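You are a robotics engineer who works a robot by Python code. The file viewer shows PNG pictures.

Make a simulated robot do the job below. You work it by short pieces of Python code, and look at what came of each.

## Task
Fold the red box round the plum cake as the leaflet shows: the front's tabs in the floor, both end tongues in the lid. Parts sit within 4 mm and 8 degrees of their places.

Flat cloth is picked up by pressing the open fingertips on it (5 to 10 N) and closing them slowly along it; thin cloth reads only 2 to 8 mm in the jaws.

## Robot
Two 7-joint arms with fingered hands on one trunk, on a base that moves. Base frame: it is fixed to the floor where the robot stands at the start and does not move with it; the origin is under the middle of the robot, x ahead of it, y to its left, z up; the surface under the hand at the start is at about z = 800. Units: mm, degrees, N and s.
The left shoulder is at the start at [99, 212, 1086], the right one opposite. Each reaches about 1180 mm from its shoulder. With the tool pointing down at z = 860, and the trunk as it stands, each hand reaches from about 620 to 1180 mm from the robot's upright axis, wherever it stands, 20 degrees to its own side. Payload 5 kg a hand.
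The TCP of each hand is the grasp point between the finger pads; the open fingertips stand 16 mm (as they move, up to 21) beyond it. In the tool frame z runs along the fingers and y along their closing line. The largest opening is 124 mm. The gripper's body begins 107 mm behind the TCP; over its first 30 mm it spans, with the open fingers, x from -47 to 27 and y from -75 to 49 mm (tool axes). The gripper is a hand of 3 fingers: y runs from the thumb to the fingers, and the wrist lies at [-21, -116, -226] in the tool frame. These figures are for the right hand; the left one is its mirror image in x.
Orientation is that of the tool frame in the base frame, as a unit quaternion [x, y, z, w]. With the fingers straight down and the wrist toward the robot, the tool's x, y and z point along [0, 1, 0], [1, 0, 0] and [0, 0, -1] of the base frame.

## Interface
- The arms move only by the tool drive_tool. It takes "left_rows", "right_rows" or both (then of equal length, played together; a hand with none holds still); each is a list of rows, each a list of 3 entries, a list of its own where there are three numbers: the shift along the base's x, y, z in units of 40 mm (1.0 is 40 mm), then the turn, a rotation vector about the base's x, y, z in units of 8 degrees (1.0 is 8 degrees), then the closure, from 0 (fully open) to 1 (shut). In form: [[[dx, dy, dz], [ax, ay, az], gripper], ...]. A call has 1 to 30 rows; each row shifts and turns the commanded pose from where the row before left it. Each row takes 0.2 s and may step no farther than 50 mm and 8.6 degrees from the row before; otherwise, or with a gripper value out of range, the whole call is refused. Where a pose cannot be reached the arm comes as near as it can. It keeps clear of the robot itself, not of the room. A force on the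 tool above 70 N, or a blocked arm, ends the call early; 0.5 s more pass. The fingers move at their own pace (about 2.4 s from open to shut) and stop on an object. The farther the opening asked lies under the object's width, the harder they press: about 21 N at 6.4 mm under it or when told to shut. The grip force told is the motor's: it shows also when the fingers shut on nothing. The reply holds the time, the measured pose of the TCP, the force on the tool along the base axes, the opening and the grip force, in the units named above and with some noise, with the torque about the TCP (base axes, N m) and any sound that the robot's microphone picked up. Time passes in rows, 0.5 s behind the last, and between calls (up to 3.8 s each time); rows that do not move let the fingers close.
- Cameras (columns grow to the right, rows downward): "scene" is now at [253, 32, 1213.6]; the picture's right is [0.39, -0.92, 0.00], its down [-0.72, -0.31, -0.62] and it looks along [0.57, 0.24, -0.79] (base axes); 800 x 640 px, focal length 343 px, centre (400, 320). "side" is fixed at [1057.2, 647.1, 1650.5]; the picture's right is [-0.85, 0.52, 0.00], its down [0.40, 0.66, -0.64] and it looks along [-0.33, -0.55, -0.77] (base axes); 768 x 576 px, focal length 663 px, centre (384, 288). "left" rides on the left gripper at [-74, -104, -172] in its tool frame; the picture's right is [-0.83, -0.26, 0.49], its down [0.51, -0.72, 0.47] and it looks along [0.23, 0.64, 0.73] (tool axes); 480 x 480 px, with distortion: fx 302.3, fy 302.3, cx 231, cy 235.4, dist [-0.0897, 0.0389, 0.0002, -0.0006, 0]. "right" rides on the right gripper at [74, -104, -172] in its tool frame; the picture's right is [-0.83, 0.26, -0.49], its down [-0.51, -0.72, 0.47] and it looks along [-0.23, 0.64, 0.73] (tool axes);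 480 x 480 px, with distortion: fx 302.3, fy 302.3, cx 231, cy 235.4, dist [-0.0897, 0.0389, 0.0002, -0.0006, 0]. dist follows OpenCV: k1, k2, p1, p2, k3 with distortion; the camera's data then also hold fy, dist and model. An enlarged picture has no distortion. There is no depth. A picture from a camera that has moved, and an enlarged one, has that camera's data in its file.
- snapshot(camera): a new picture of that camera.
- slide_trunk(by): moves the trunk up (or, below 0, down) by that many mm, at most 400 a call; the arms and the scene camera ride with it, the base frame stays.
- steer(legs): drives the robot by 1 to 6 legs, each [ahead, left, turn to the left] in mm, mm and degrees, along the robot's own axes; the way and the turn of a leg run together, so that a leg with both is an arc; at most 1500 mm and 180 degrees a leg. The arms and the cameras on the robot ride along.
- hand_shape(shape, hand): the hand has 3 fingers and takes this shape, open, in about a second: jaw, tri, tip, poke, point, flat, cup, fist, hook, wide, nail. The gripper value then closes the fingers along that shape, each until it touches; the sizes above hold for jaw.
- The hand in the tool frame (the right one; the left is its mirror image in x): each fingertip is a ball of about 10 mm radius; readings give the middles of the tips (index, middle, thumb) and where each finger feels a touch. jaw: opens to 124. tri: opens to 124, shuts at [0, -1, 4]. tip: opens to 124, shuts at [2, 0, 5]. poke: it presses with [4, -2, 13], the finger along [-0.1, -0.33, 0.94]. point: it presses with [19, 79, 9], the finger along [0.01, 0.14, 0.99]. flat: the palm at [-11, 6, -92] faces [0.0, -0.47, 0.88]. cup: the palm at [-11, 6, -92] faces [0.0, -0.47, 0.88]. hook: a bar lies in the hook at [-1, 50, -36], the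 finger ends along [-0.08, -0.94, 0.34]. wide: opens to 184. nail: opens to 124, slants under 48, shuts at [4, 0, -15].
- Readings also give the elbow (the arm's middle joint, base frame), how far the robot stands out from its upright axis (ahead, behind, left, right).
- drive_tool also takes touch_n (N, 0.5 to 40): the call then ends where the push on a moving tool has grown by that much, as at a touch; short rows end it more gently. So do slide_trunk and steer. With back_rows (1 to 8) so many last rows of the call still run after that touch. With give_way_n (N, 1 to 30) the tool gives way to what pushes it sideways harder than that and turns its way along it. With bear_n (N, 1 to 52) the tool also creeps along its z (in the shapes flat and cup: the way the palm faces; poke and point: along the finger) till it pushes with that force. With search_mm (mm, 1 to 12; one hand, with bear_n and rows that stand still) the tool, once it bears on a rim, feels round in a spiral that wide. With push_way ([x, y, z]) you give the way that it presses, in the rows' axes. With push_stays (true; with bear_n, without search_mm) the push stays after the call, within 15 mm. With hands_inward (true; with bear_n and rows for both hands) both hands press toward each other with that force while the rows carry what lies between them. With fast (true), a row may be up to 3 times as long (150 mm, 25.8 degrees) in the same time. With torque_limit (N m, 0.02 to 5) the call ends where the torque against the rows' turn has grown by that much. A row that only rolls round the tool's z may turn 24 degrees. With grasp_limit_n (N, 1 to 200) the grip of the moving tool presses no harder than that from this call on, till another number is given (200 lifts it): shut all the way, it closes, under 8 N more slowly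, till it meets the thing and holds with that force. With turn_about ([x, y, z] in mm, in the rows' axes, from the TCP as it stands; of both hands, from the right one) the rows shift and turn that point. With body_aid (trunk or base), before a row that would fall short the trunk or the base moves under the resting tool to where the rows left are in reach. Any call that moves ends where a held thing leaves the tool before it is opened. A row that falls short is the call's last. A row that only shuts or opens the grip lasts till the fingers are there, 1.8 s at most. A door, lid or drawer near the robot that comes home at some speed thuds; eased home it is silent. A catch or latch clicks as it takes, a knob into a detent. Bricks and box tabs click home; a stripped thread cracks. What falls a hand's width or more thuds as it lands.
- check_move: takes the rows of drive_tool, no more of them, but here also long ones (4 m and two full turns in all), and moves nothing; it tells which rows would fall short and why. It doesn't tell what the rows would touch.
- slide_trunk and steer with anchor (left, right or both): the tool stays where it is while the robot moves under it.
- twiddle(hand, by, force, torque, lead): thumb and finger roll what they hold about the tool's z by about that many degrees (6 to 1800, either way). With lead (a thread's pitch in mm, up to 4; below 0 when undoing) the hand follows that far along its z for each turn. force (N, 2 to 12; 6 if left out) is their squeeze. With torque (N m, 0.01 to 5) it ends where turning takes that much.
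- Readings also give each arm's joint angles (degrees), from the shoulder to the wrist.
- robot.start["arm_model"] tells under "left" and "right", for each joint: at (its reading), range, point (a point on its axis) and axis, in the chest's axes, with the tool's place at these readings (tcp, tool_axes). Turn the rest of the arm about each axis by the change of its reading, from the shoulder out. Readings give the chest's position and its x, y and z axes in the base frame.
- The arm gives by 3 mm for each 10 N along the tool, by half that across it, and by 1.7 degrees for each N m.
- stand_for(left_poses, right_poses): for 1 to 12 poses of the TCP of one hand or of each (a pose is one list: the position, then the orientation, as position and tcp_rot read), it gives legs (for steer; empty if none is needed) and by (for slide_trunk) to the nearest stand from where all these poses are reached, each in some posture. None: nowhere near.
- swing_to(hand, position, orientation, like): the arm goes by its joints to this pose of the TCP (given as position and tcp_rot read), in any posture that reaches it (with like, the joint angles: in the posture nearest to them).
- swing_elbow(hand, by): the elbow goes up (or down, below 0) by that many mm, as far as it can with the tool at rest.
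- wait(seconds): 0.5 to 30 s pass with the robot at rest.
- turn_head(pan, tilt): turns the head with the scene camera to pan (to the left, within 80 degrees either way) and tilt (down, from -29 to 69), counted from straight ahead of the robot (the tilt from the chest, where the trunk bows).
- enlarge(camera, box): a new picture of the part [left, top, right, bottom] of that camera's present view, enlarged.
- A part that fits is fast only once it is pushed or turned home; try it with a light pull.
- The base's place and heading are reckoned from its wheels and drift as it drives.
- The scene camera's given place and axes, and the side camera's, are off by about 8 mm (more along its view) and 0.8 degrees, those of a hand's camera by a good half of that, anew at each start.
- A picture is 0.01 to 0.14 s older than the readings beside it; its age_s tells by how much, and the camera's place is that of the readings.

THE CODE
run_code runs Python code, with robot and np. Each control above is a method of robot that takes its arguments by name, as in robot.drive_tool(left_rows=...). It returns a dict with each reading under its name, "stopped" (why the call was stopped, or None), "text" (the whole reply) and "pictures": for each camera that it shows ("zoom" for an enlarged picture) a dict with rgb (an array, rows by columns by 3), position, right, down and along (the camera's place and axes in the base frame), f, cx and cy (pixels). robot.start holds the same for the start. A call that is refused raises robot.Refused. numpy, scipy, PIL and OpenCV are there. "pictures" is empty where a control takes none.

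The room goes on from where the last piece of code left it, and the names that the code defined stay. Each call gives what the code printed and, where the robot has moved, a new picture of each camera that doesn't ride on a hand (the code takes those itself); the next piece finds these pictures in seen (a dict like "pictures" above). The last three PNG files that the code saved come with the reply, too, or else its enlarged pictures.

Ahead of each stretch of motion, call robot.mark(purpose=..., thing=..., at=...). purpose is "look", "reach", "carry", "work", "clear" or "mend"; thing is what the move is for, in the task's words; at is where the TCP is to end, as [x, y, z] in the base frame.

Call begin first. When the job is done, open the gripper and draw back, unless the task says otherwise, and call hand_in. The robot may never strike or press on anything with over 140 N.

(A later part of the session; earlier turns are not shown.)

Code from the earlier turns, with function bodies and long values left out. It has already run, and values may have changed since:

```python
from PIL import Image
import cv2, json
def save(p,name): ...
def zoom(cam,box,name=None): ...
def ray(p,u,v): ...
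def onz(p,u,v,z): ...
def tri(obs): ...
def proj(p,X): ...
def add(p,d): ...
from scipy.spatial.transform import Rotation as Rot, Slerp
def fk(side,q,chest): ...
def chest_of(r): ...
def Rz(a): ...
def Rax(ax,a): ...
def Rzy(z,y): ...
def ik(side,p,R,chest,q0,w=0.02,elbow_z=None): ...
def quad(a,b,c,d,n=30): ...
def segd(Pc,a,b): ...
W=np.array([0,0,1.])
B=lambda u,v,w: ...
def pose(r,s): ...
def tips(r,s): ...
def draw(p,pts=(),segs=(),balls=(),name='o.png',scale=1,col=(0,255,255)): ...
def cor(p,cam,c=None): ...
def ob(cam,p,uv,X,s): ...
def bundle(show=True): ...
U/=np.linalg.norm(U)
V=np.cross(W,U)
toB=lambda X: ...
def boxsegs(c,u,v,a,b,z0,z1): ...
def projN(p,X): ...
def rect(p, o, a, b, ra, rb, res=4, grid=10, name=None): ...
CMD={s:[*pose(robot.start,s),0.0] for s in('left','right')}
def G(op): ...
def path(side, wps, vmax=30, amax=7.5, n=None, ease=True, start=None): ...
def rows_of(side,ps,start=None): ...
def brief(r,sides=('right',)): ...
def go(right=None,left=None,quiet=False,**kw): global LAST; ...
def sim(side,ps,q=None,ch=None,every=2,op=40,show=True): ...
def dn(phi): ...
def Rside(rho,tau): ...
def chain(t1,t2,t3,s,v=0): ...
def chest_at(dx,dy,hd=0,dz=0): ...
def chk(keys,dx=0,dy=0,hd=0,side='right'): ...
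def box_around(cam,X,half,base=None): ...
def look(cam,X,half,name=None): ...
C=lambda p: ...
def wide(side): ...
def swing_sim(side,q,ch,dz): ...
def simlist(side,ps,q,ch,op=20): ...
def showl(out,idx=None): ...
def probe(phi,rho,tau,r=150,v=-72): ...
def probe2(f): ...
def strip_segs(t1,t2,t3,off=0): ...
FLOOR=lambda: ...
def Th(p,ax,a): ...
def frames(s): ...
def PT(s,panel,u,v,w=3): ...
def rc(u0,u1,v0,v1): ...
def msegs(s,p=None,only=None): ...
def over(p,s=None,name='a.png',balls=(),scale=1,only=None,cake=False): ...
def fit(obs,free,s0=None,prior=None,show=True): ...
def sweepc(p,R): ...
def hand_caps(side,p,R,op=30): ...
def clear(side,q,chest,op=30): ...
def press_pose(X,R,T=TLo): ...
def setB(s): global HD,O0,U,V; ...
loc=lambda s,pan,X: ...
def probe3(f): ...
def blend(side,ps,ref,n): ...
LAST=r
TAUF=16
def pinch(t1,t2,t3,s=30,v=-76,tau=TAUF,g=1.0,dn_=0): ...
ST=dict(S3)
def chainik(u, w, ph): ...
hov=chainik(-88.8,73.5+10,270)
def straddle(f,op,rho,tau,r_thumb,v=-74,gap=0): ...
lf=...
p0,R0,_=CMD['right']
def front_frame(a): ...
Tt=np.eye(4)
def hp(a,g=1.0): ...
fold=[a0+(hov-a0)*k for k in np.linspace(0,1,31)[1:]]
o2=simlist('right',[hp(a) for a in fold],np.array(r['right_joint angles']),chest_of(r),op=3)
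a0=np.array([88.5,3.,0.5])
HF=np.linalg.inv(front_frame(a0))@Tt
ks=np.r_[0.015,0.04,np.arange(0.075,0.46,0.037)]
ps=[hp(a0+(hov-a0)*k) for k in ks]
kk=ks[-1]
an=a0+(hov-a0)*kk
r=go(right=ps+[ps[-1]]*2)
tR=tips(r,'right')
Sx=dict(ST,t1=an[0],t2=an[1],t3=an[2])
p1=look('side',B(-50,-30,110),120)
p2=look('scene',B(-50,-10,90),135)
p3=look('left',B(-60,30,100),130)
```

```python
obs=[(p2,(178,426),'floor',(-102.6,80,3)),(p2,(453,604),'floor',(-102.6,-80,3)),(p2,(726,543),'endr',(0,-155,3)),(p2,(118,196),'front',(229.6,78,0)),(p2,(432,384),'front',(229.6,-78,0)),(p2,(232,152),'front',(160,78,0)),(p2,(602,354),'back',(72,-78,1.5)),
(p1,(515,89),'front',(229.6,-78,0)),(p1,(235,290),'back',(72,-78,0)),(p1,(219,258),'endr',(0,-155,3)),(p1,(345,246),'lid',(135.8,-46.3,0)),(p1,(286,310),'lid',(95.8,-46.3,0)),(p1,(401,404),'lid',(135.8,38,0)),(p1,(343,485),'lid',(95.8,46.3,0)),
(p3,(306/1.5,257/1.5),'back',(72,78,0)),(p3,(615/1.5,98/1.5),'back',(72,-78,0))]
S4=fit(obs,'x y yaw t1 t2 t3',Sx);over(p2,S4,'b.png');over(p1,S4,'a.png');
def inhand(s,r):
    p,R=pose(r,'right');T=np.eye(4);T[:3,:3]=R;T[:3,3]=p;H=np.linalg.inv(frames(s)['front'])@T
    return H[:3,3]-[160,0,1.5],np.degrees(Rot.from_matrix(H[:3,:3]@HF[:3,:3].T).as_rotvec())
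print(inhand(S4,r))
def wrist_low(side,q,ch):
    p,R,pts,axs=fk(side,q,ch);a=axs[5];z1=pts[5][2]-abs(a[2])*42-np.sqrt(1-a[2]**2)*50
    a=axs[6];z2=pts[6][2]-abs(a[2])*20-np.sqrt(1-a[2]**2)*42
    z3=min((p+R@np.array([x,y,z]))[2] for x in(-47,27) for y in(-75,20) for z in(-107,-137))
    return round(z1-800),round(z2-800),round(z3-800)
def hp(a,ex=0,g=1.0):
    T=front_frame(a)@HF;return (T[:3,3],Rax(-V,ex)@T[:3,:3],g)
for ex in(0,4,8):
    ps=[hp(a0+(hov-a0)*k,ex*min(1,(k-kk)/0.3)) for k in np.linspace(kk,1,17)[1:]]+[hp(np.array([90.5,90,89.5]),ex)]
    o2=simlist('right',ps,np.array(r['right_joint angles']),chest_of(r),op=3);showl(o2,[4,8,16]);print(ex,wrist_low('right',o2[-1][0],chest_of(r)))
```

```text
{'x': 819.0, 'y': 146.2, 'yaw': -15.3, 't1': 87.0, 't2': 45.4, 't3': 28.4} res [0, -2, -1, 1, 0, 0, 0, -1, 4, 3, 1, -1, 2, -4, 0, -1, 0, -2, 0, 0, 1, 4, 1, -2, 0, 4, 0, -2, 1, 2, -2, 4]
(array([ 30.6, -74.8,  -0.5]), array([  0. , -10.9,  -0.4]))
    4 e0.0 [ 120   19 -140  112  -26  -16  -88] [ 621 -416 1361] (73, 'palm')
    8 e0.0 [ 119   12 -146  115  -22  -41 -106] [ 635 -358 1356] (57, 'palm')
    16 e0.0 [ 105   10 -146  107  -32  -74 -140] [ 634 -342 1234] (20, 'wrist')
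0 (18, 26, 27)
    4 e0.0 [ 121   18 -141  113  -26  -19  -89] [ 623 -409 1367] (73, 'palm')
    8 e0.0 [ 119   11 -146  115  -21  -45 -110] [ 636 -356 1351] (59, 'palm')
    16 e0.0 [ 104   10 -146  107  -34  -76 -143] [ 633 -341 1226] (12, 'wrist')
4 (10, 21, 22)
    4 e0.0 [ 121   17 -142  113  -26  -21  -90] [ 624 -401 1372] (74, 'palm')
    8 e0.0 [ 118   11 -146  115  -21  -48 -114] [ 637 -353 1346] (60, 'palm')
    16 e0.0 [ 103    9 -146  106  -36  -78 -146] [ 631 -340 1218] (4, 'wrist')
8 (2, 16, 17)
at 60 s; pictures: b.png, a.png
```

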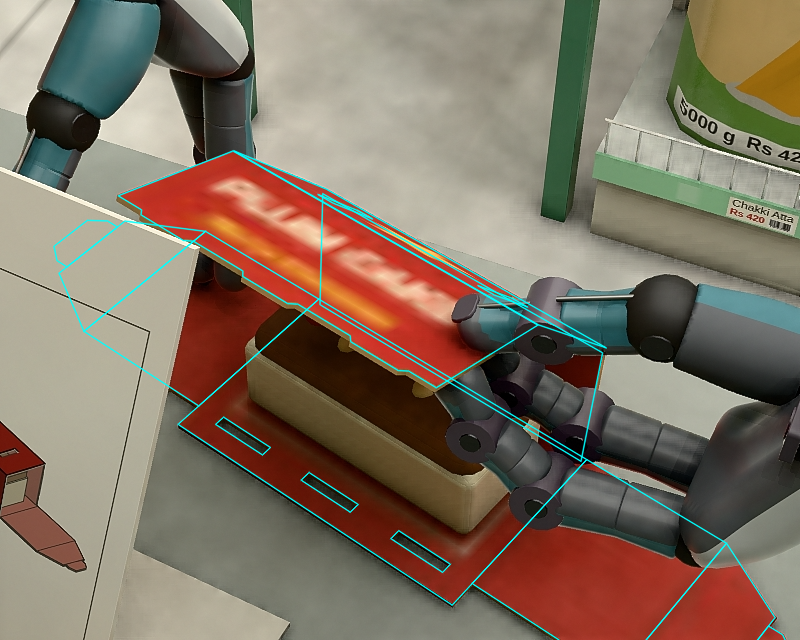

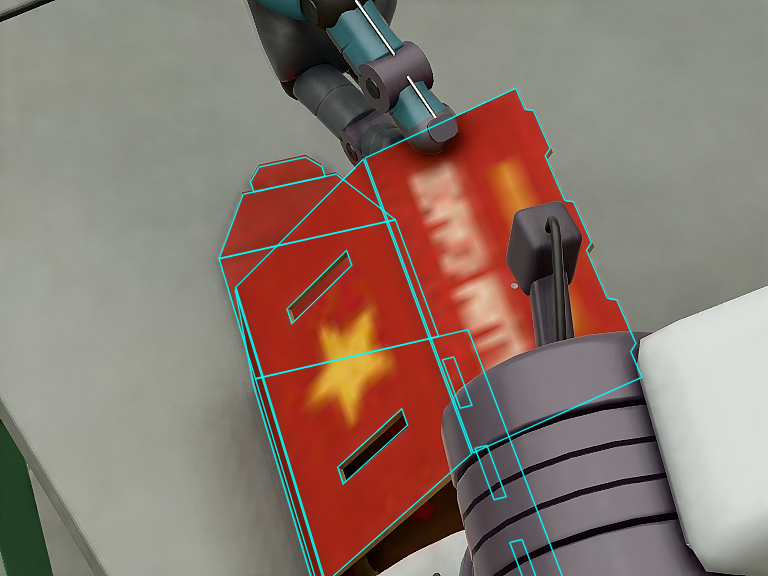

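```python
ks=np.r_[kk+0.015,np.arange(kk+0.045,0.86,0.034),0.87]
ps=[hp(a0+(hov-a0)*k,5*min(1,(k-kk)/0.35)) for k in ks];kk=ks[-1];an=a0+(hov-a0)*kk;print(an)
r=go(right=ps+[ps[-1]]*2)
tR=tips(r,'right');print(r['right_fingertips'],wrist_low('right',r['right_joint angles'],chest_of(r)))
Sx=dict(S4,t1=an[0]-3,t2=an[1]+4,t3=an[2]-7)
p1=look('side',B(-50,-50,50),100);p2=look('scene',B(-70,0,40),95);p3=look('left',B(-70,40,50),110);p4=look('right',B(-80,-30,30),75)
over(p2,Sx,'b.png',balls=tR);over(p3,Sx,'c.png',scale=1.5);over(p4,Sx,'a.png',balls=tR,scale=1.5);
```

```text
[90.8 72.1 84. ]
t 63.5 stopped: None
right [704.8 100.5 874.1] err [-1.8  0.1  1.1] 0.4 F [-1.2, -2.6, 0.3] T [-0.04, 0.1, -0.04] op 1.7 gf 21.0 q [106.0, 17.7, -137.5, 113.7, -24.4, -58.6, -138.9] elb [625.0, -400.6, 1253.1]
  > left_mean force: [-2.49, 1.74, 15.8]
  > left_still pressing with: 17
  > left_touch: [-, [21.3, 74.7, 15.3], -]
  > right_mean force: [-0.74, -2.15, 0.93]
  > right_touch: [[11.6, 1.5, 3.6], [-13.8, 0.9, 3.9], [1.9, -2.6, 2.4]]
  > right joints allow a turn about the tool's z of: [90.0, -80.0]
[[9.7, 9.0, 4.9], [-15.1, 8.1, 3.7], [1.8, -9.6, 2.0]] (84, 80, 52)
at 63 s; pictures: scene, side, b.png, c.png, a.png
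```

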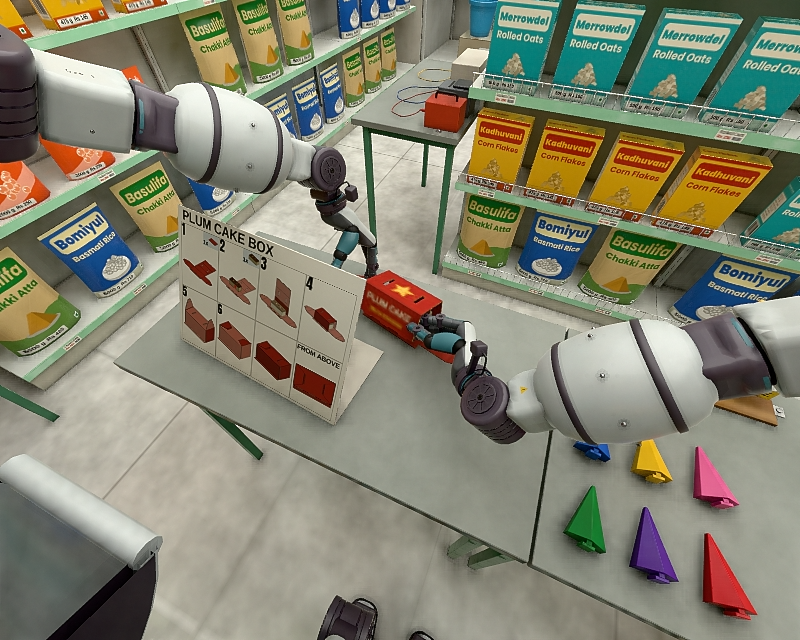

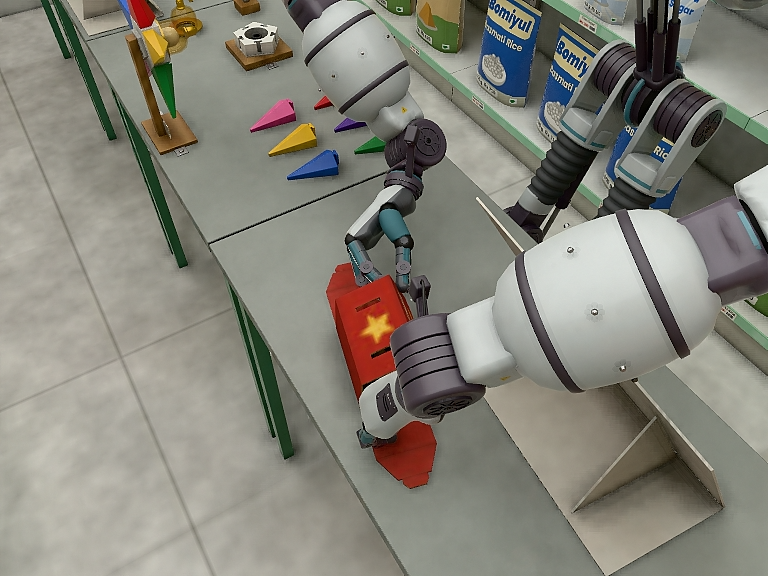

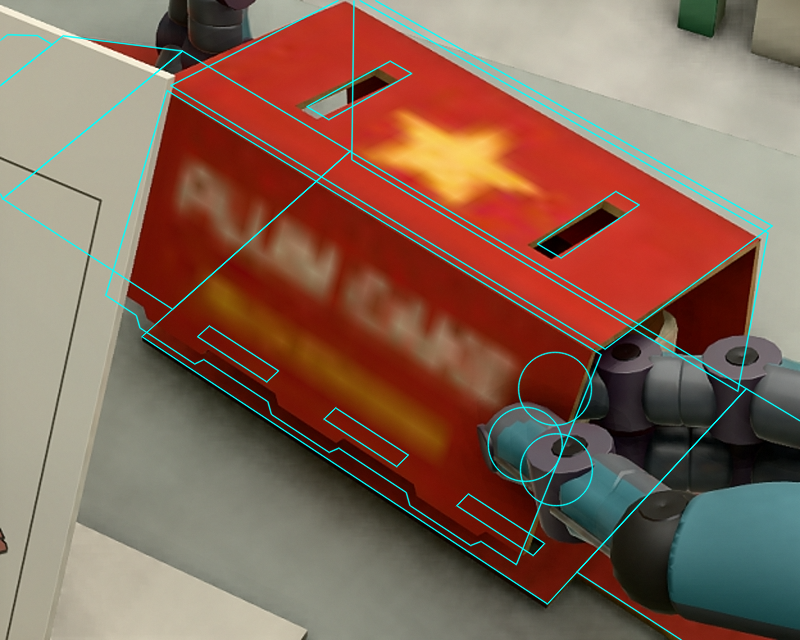

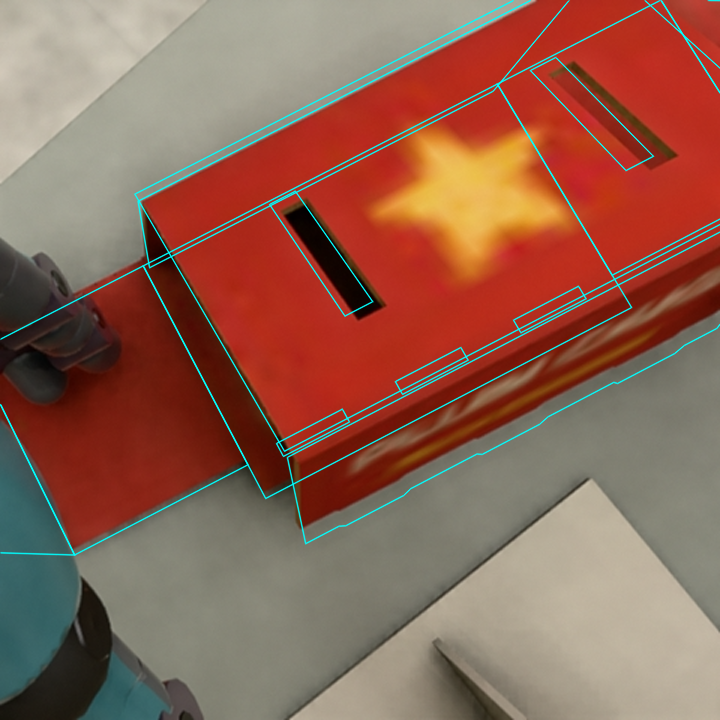

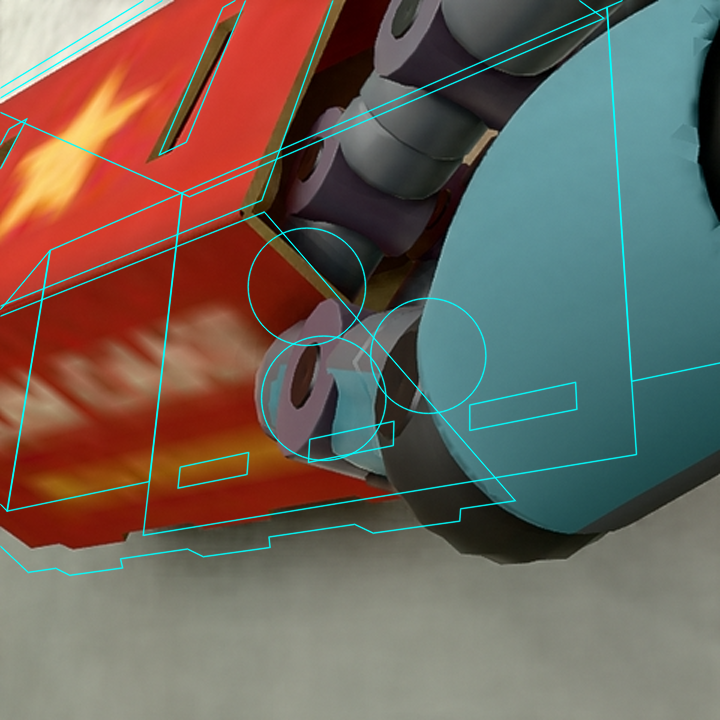

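```python
def bright(p,name,g=0.6,scale=1):
    im=(255*(p['rgb']/255.)**g).astype(np.uint8)
    if scale!=1: im=cv2.resize(im,None,fx=scale,fy=scale,interpolation=cv2.INTER_CUBIC)
    Image.fromarray(im).save(name)
bright(p2,'a.png');bright(p1,'b.png');bright(p3,'c.png',scale=1.5)
```

```text
at 63 s; pictures: a.png, b.png, c.png
```

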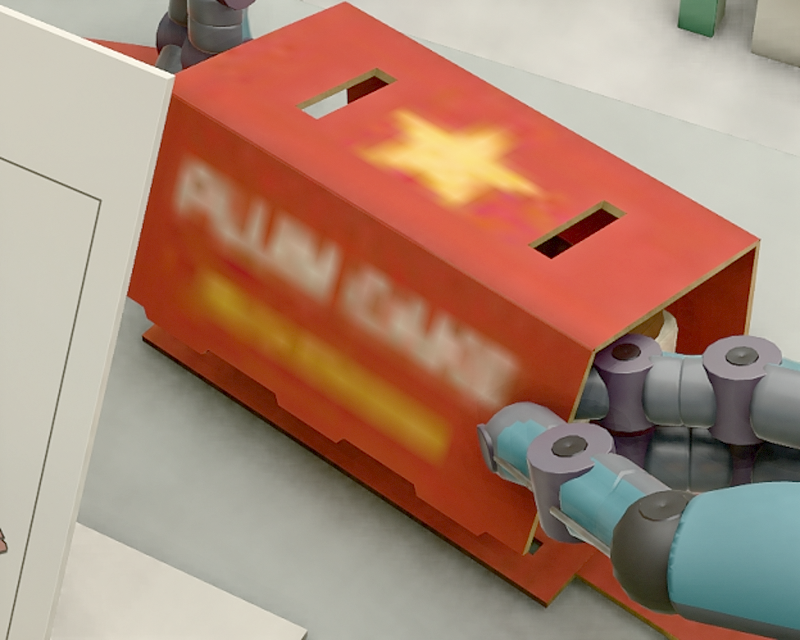

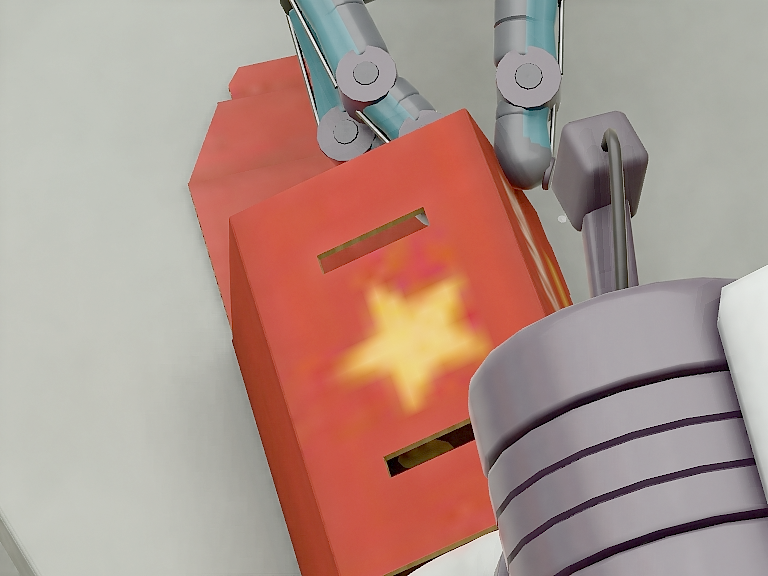

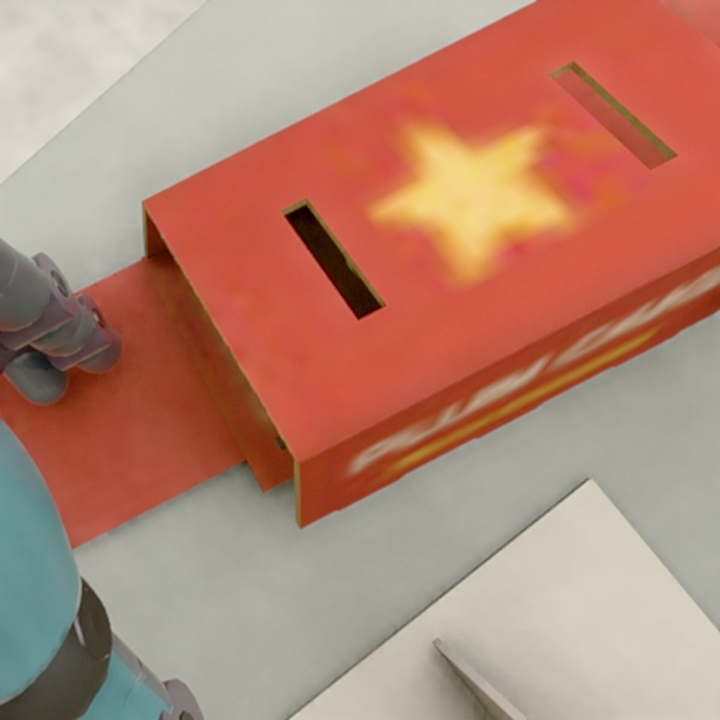

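```python
obs=[(p2,(142,337),'floor',(-102.6,80,3)),(p2,(547,602),'floor',(-102.6,-80,3)),(p2,(577,573),'floor',(-88.2,-80,3)),(p2,(524,555),'front',(229.6,-78,0)),
(p2,(276,406),'front',(232.6,11,0)),(p2,(333,443),'front',(232.6,-11,0)),(p2,(416,496),'front',(232.6,-41,0)),(p2,(478,536),'front',(232.6,-63,0)),(p2,(147,319),'front',(232.6,63,0)),
(p2,(605,201),'lid',(95.8,-38,0)),(p2,(627,214),'lid',(95.8,-46.3,0)),(p2,(529,246),'lid',(135.8,-38,0)),(p2,(551,259),'lid',(135.8,-46.3,0)),(p2,(377,68),'lid',(95.8,46.3,0)),(p2,(397,80),'lid',(95.8,38,0)),(p2,(297,107),'lid',(135.8,46.3,0)),(p2,(317,119),'lid',(135.8,38,0)),
(p1,(188,184),'endr',(0,-155,3)),(p1,(317,256),'lid',(95.8,-46.3,0)),(p1,(323,274),'lid',(95.8,-38,0)),(p1,(423,206),'lid',(135.8,-46.3,0)),(p1,(430,226),'lid',(135.8,-38,0)),(p1,(384,457),'lid',(95.8,38,0)),(p1,(390,478),'lid',(95.8,46.3,0))]
S5=fit(obs,'x y yaw t1 t2 t3',Sx);print(inhand(S5,r));print('tip',loc(S5,'floor',PT(S5,'front',232.6,0,1.5)))
for nm,a,b in(('lid/front R',(468,108),(594,350)),('back/lid R',(229,218),(760,240))):
    X,e=tri([(C(p1),*a),(C(p2),*b)]);print(nm,loc(S5,'lid',X),e)
over(p2,S5,'b.png');over(p4,S5,'a.png',scale=1.5);
```

```text
{'x': 818.8, 'y': 146.2, 'yaw': -15.2, 't1': 92.7, 't2': 67.5, 't3': 87.4} res [-1, 0, 0, 2, 0, -1, -2, 0, 2, -1, 2, 0, 0, 0, -1, 0, -1, 0, -1, -1, 0, -1, -3, -1, -1, 1, 0, 0, 2, 1, -2, 0, 0, 1, -2, 0, -1, 0, -1, 0, 0, 0, 0, -2, -2, -1, -1, -1]
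(array([ 31.4, -74. ,   0.1]), array([ 0.3, -4.4, -0.2]))
tip [-113.9    0.    36. ]
lid/front R [161.2 -77.7   0.9] 0.6811256214485981
back/lid R [ 71.  -77.9   1.2] 0.0542474616198833
at 63 s; pictures: b.png, a.png
```

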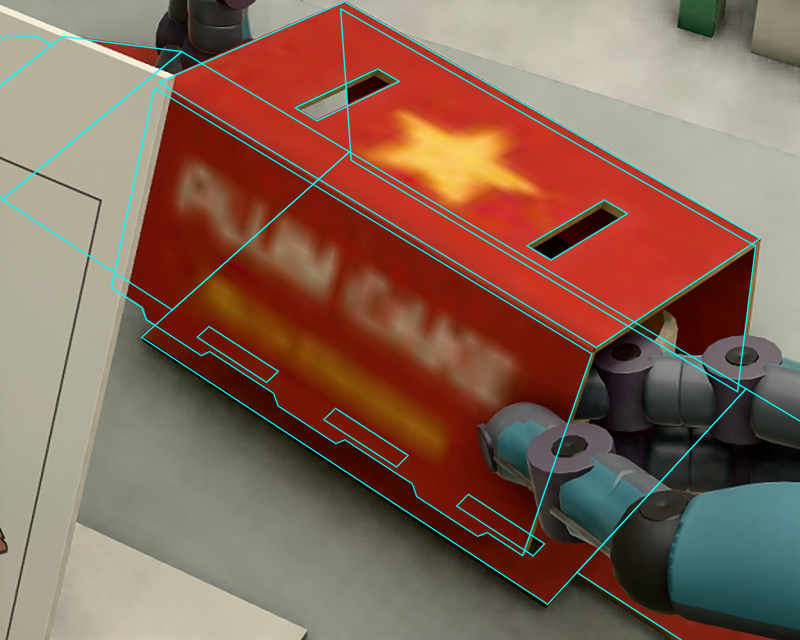

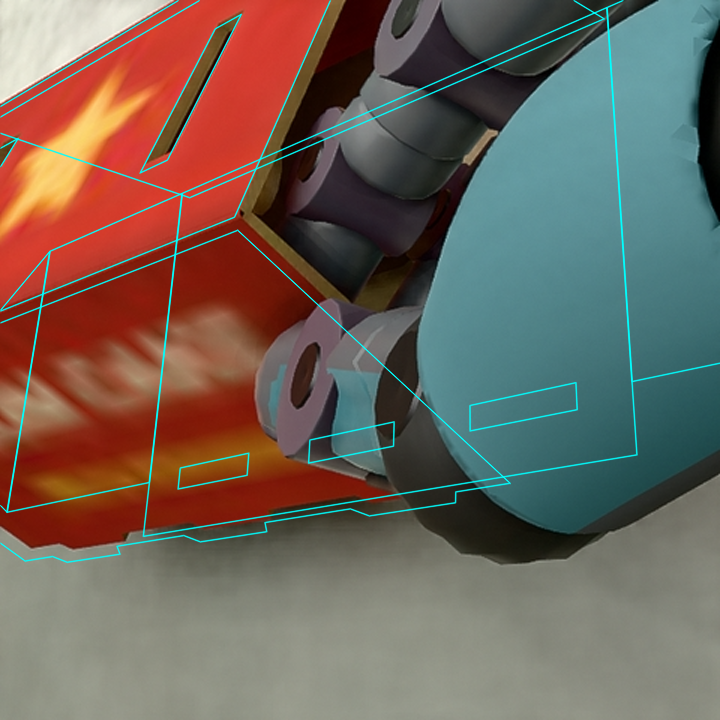

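```python
setB(S5);ST=dict(S5)
def T4(p,R): T=np.eye(4);T[:3,:3]=R;T[:3,3]=p;return T
def tipframe(u,w,ph):
    d,n=dn(ph);return T4(B(u,0,w),np.c_[d,V,n])
def cur_tip(s):
    t=loc(s,'floor',PT(s,'front',232.6,0,1.5));return t[0],t[2],s['t1']+s['t2']+s['t3']
Hc=np.linalg.inv(tipframe(*cur_tip(S5)))@T4(*CMD['right'][:2])
def tp(u,w,ph,dv=0):
    T=tipframe(u,w,ph)@Hc;return (T[:3,3]+dv*V,T[:3,:3],1.0)
u0,w0,f0=cur_tip(S5)
ps=[tp(u0+(-88.8-u0)*k,w0+(7.5-w0)*kw,f0+(269-f0)*k,0.8*k) for k,kw in zip([.08,.25,.45,.65,.82,.94,1],[.07,.22,.40,.58,.76,.91,1])]
o2=simlist('right',ps+[tp(-88.8,0.5,269.5)],np.array(r['right_joint angles']),chest_of(r),op=3);print([wrist_low('right',x[0],chest_of(r)) for x in o2[-2:]])
r=go(right=ps+[ps[-1]]*2)
print(r['right_fingertips'],wrist_low('right',r['right_joint angles'],chest_of(r)))
a_=chainik(-88.8-72.6*np.cos(np.radians(269)),7.5+72.6,269);Sx=dict(ST,t1=a_[0],t2=a_[1],t3=a_[2]);print(a_)
p1=look('side',B(-50,-50,50),100);p2=look('scene',B(-70,0,35),88);p3=look('left',B(-88,60,15),45);p4=look('right',B(-90,-20,10),70)
bright(p2,'a.png');bright(p3,'b.png',scale=1.5);bright(p4,'c.png',scale=1.5)
```

```text
[(16, 26, 27), (8, 19, 20)]
t 65.5 stopped: None
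right [715.4  97.6 851.1] err [-1.5 -0.8  2.8] 0.4 F [-1.5, -4.1, 0.1] T [0.02, 0.08, -0.07] op 1.4 gf 20.7 q [98.4, 17.0, -137.0, 107.5, -37.3, -70.0, -151.7] elb [612.9, -400.2, 1190.3]
  > left_mean force: [-1.29, 2.1, 16.86]
  > left_still pressing with: 17
  > left_touch: [-, [21.1, 75.3, 15.3], -]
  > right_mean force: [-1.52, -4.25, 0.24]
  > right_touch: [[9.8, 1.2, 4.9], [-13.6, 1.2, 5.1], [1.1, -1.9, 3.4]]
  > right joints allow a turn about the tool's z of: [110.0, -50.0]
[[9.7, 9.0, 4.9], [-14.8, 9.0, 4.7], [1.8, -9.6, 2.0]] (19, 29, 30)
[89.8 85.9 93.3]
at 66 s; pictures: scene, side, a.png, b.png, c.png
```

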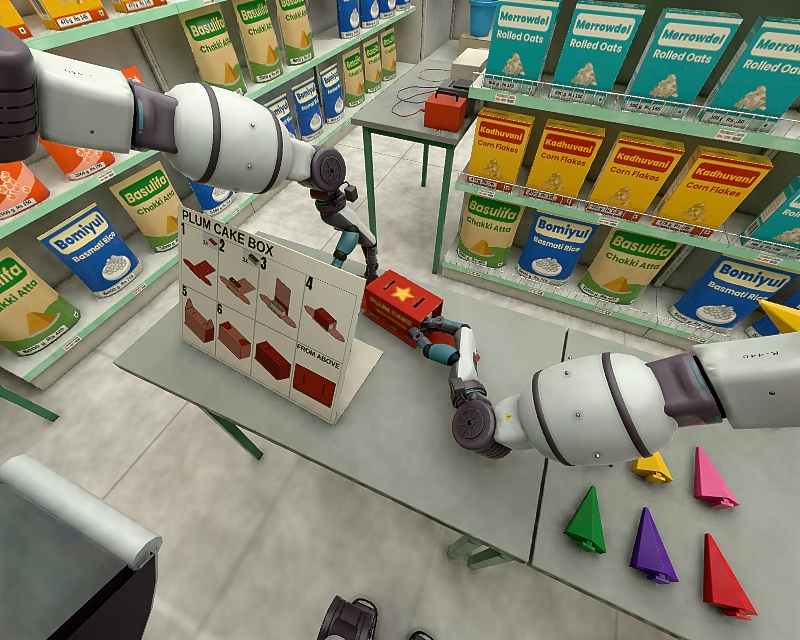

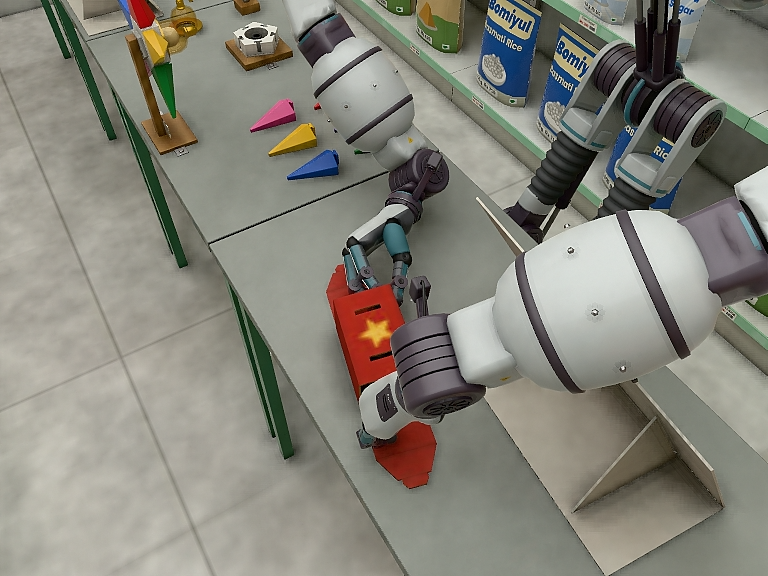

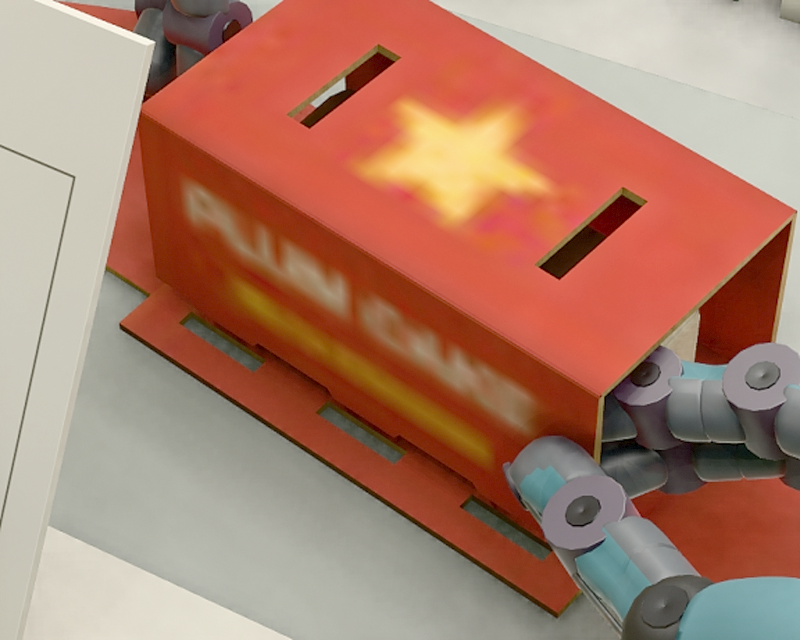

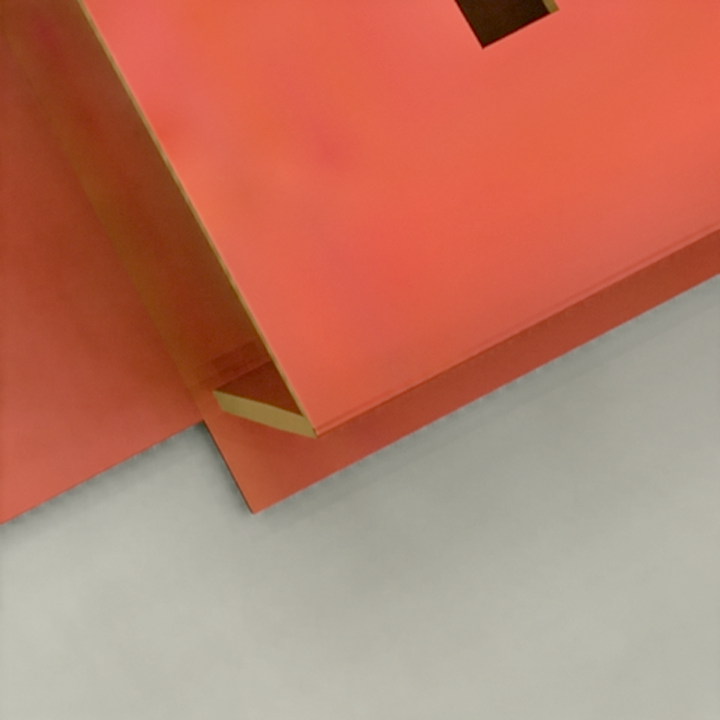

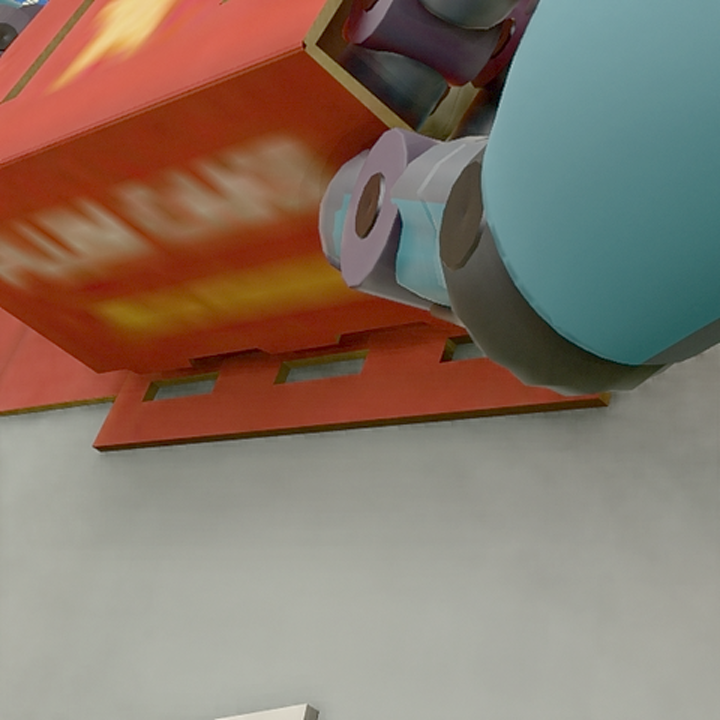

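```python
obs=[(p2,(120,324),'floor',(-102.6,80,3)),(p2,(557,612),'floor',(-102.6,-80,3)),(p2,(179,322),'floor',(-91.6,66.4,3)),(p2,(253,372),'floor',(-91.6,37.6,3)),(p2,(317,412),'floor',(-91.6,14.4,3)),(p2,(394,463),'floor',(-91.6,-14.4,3)),(p2,(460,507),'floor',(-91.6,-37.6,3)),
(p2,(156,277),'front',(229.6,78,0)),(p2,(332,399),'front',(232.6,11,0)),(p2,(391,438),'front',(232.6,-11,0)),(p2,(473,492),'front',(232.6,-41,0)),(p2,(400,435),'front',(229.6,-13.5,0)),
(p2,(624,186),'lid',(95.8,-38,0)),(p2,(648,200),'lid',(95.8,-46.3,0)),(p2,(536,265),'lid',(135.8,-38,0)),(p2,(559,280),'lid',(135.8,-46.3,0)),(p2,(380,44),'lid',(95.8,46.3,0)),(p2,(401,57),'lid',(95.8,38,0)),(p2,(288,115),'lid',(135.8,46.3,0)),(p2,(309,128),'lid',(135.8,38,0))]
S6=fit(obs,'x y yaw t1 t2 t3',Sx);print(cur_tip(S6),inhand(S6,r))
for p,lst in((p3,[((253,513),'floor',(-102.6,80,3)),((202,420),'floor',(-88.2,80,3)),((214,407),'front',(229.6,78,0)),((214,390),'front',(229.6,78,3)),((483,48),'lid',(135.8,46.3,0))]),
             (p4,[((93,446),'floor',(-102.6,80,3)),((143,402),'floor',(-91.6,66.4,3)),((275,385),'floor',(-91.6,14.4,3)),((362,376),'floor',(-91.6,-14.4,3)),((270,353),'front',(232.6,11,0)),((338,345),'front',(232.6,-11,0)),((97,374),'front',(229.6,78,0)),((188,366),'front',(232.6,41,0))])):
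    for uv,pan,X in lst: 
        Xw=PT(S6,pan,*X);q=C(p);print(p['cam'],pan,X,(np.array(uv)/1.5-proj(q,Xw))*((Xw-q['position'])@q['along'])/q['f'])
```

```text
{'x': 819.5, 'y': 146.1, 'yaw': -15.4, 't1': 90.0, 't2': 84.7, 't3': 95.8} res [-1, -1, 1, 1, 0, 1, 1, 0, -1, 0, 1, 1, 0, -1, -1, 0, 0, -1, 1, 0, 4, 1, -1, 1, -1, -1, 0, 0, -3, -1, -1, 0, 0, -1, 2, 0, -1, 0, 1, 1]
(np.float64(-87.02337724064455), np.float64(9.130128866433552), 270.4199755375955) (array([ 30.6, -74.5,  -0.1]), array([-0.1, -3.2, -0.1]))
left floor (-102.6, 80, 3) [ 0.1 -1.5]
left floor (-88.2, 80, 3) [ 0.1 -0.9]
left front (229.6, 78, 0) [-1.3 -2.3]
left front (229.6, 78, 3) [ 0.1 -1.8]
left lid (135.8, 46.3, 0) [ 0.5 -1.5]
right floor (-102.6, 80, 3) [-0.2 -1.5]
right floor (-91.6, 66.4, 3) [-0.3 -1.1]
right floor (-91.6, 14.4, 3) [-0.4 -1.1]
right floor (-91.6, -14.4, 3) [-0.5 -0.6]
right front (232.6, 11, 0) [-0.6 -1.8]
right front (232.6, -11, 0) [-0.2 -1.3]
right front (229.6, 78, 0) [-0.1 -1.5]
right front (232.6, 41, 0) [-1.  -1.7]
at 66 s; pictures: none, as the robot has not moved
```

```python
setB(S6);ST=dict(S6)
p0,R0,_=CMD['right']
robot.mark(purpose='work',thing="front's tabs",at=(p0-8.5*W).round().tolist())
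sft=-2.0*U-1.6*V
ps=[(p0+0.7*sft-1.5*W,R0,1),(p0+sft-4*W,R0,1),(p0+sft-6.5*W,R0,1),(p0+sft-8.8*W,R0,1)]
r=go(right=ps+[ps[-1]]*3,touch_n=9)
print(r['right_fingertips'],wrist_low('right',r['right_joint angles'],chest_of(r)))
p1=look('side',B(-50,-50,50),100);p2=look('scene',B(-70,0,35),88);p3=look('left',B(-88,60,15),45);p4=look('right',B(-90,-20,10),70)
bright(p2,'a.png');bright(p3,'b.png',scale=1.5);bright(p4,'c.png',scale=1.5)
```

```text
t 67.1 stopped: None
right [713.2  98.3 843.8] err [-1.3  0.9  4.3] 0.4 F [-1.3, 2.1, 5.7] T [0.02, 0.03, -0.05] op 2.4 gf 21.0 q [97.5, 16.8, -137.1, 106.7, -38.1, -70.2, -151.3] elb [615.0, -394.5, 1184.7]
  > left_mean force: [-1.37, 1.66, 18.19]
  > left_still pressing with: 17
  > left_touch: [-, [20.8, 74.5, 15.8], -]
  > right_mean force: [-0.55, 1.8, 5.26]
  > right_touch: [[7.5, 0.5, 4.5], [-14.8, 1.8, 4.9], [0.5, -1.9, 1.6]]
  > right joints allow a turn about the tool's z of: [110.0, -50.0]
  > heard: click, click, click
[[7.2, 8.3, 4.2], [-14.8, 9.0, 4.7], [0.3, -10.8, 2.1]] (11, 21, 22)
at 67 s; pictures: scene, side, a.png, b.png, c.png
```

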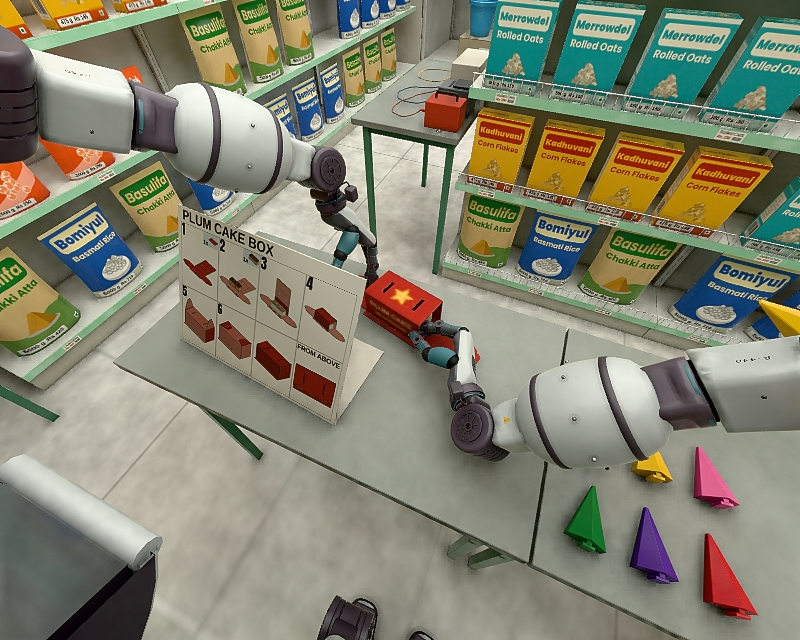

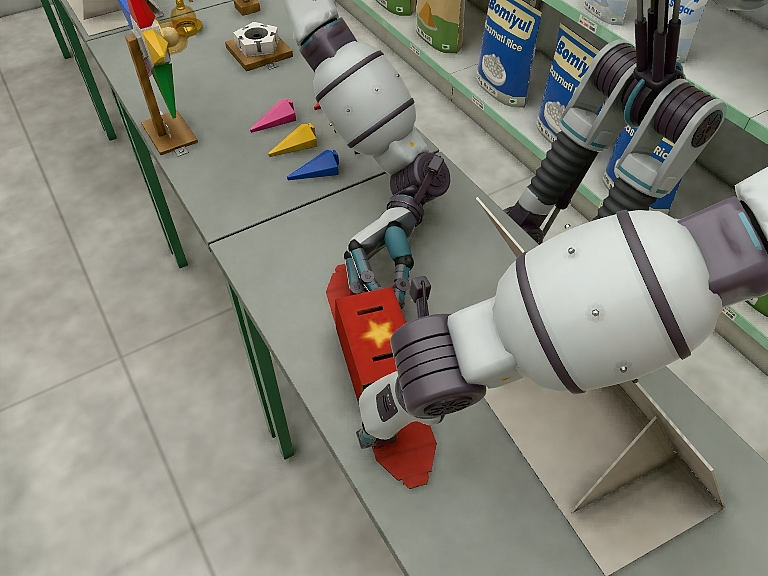

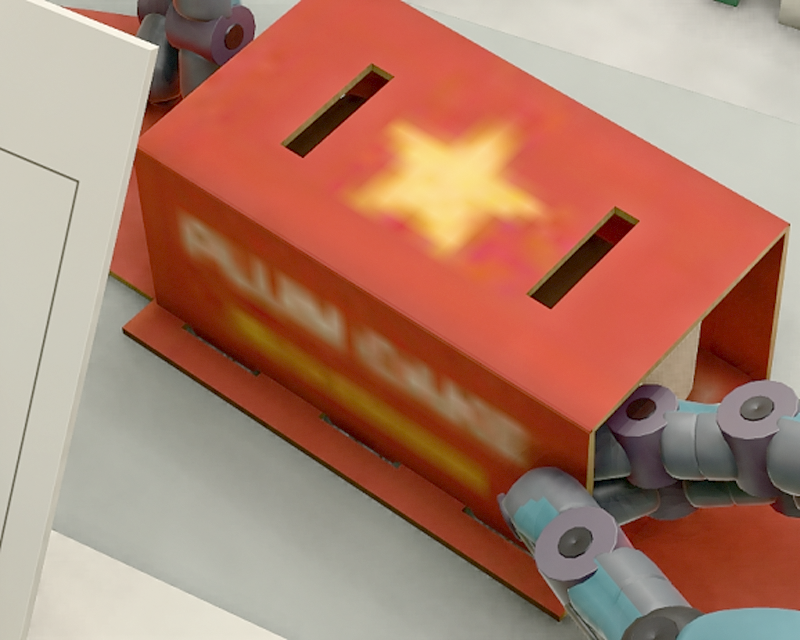

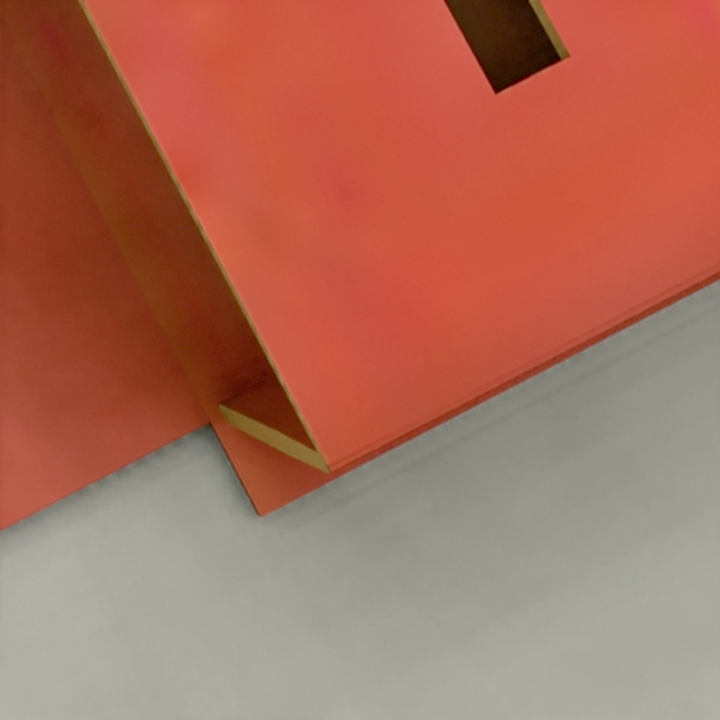

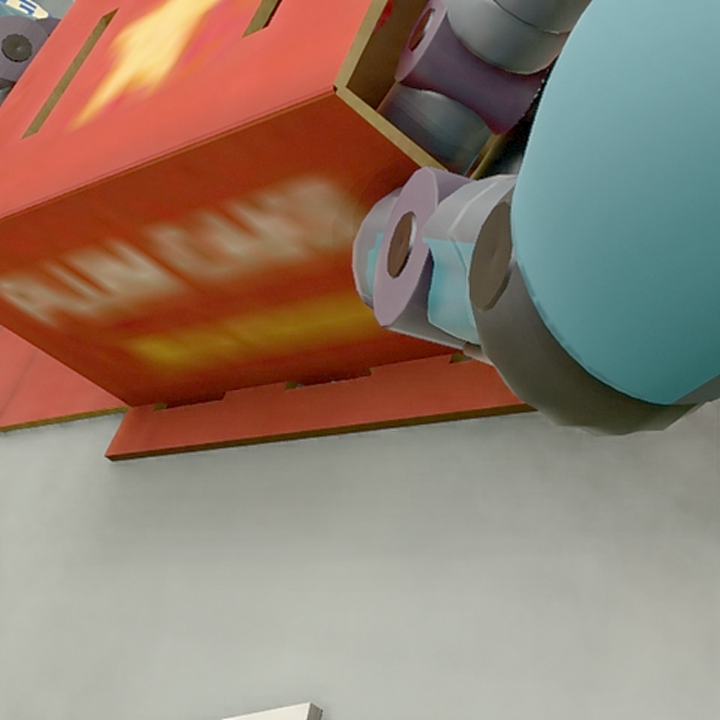

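```python
ch=chest_of(LAST);qR=np.array(LAST['right_joint angles'])
def Rend(tilt=0,pitch=0):
    # thumb outside (right end); tilt>0: tool z leans inward (+V); pitch>0: tool z leans along +U
    return Rax(V,-pitch)@Rax(U,tilt)@Rzy(-W,V)
print(Rend(20,0)[:,2]@V,Rend(0,30)[:,2]@U)
p0,R0,_=CMD['right']
rel=[(p0+2*W-1.0*U,R0,G(9)),(p0+2.5*W-1.8*U,R0,G(9))]
hovp=B(-44.2,-196,62)
wd=path('right',[(p0+3*W-2*U-R0[:,2]*32,R0,G(9)),(B(-75,-150,72),Slerp([0,1],Rot.from_matrix([R0,Rend()]))(0.35).as_matrix(),G(30)),(hovp,Rend(),G(60))],start=rel[-1],vmax=18)
o=simlist('right',rel+wd,qR,ch,op=10);showl(o,range(0,len(o),2));q=o[-1][0]
seq=[(B(-44,-196,15),Rend()),(B(-44,-185,25),Rend(-30)),(B(-44,-180,25),Rend(0)),(B(-44,-150,70),Rend(-30)),(B(-70,-270,30),Rend(0,60)),(B(-55,-135,100),Rend(0,60))]
st=wd[-1]
for p,R in seq:
    ps=path('right',[(p,R,0)],start=st);st=ps[-1];o=simlist('right',ps,q,ch);q=o[-1][0];showl(o,[len(o)-1])
```

```text
0.3420201433256687 0.5
    0 e0.0 [  97   17 -137  107  -38  -70 -151] [ 612 -396 1184] (11, 'wrist')
    2 e0.0 [  98   18 -138  108  -39  -70 -151] [ 611 -403 1187] (14, 'wrist')
    4 e0.0 [  99   20 -139  110  -40  -70 -151] [ 608 -419 1194] (20, 'wrist')
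    6 e0.0 [ 104   21 -143  111  -43  -66 -153] [ 613 -431 1235] (39, 'wrist')
    8 e0.0 [ 110   22 -146  112  -47  -57 -158] [ 614 -444 1281] (65, 'thumb1')
    10 e0.0 [ 114   25 -146  112  -52  -46 -164] [ 606 -466 1313] (75, 'thumb1')
    12 e0.0 [ 118   26 -146  111  -57  -34 -170] [ 601 -474 1342] (82, 'thumb1')
    14 e4.2 [ 121   26 -146  109  -65  -23 -171] [ 600 -471 1368] (88, 'thumb1')
    16 e5.0 [ 124   24 -146  108  -74  -14 -171] [ 602 -458 1391] (93, 'thumb1')
    18 e3.9 [ 126   22 -146  107  -80   -7 -171] [ 605 -441 1410] (97, 'thumb1')
    20 e2.2 [ 128   20 -146  107  -86   -2 -171] [ 608 -422 1423] (98, 'thumb1')
    22 e0.0 [ 127   20 -143  107  -96    4 -168] [ 609 -424 1418] (98, 'thumb1')
    5 e0.0 [ 119   23 -139  103 -105    8 -164] [ 613 -442 1356] (51, 'thumb1')
    4 e10.6 [ 117   12 -128   95  -90   46 -171] [ 637 -353 1344] (60, 'palm')
    4 e0.0 [ 119   23 -136  103 -101   10 -168] [ 614 -440 1353] (61, 'thumb1')
    4 e12.9 [ 116   12 -121   94  -90   53 -171] [ 638 -350 1341] (105, 'palm')
    11 e75.0 [ 120    3 -146  124 -163   81 -113] [ 641 -286 1362] (59, 'palm')
    6 e32.1 [ 130  -10 -146  119 -163   74 -104] [ 615 -180 1440] (85, 'palm')
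at 67 s; pictures: none, as the robot has not moved
```

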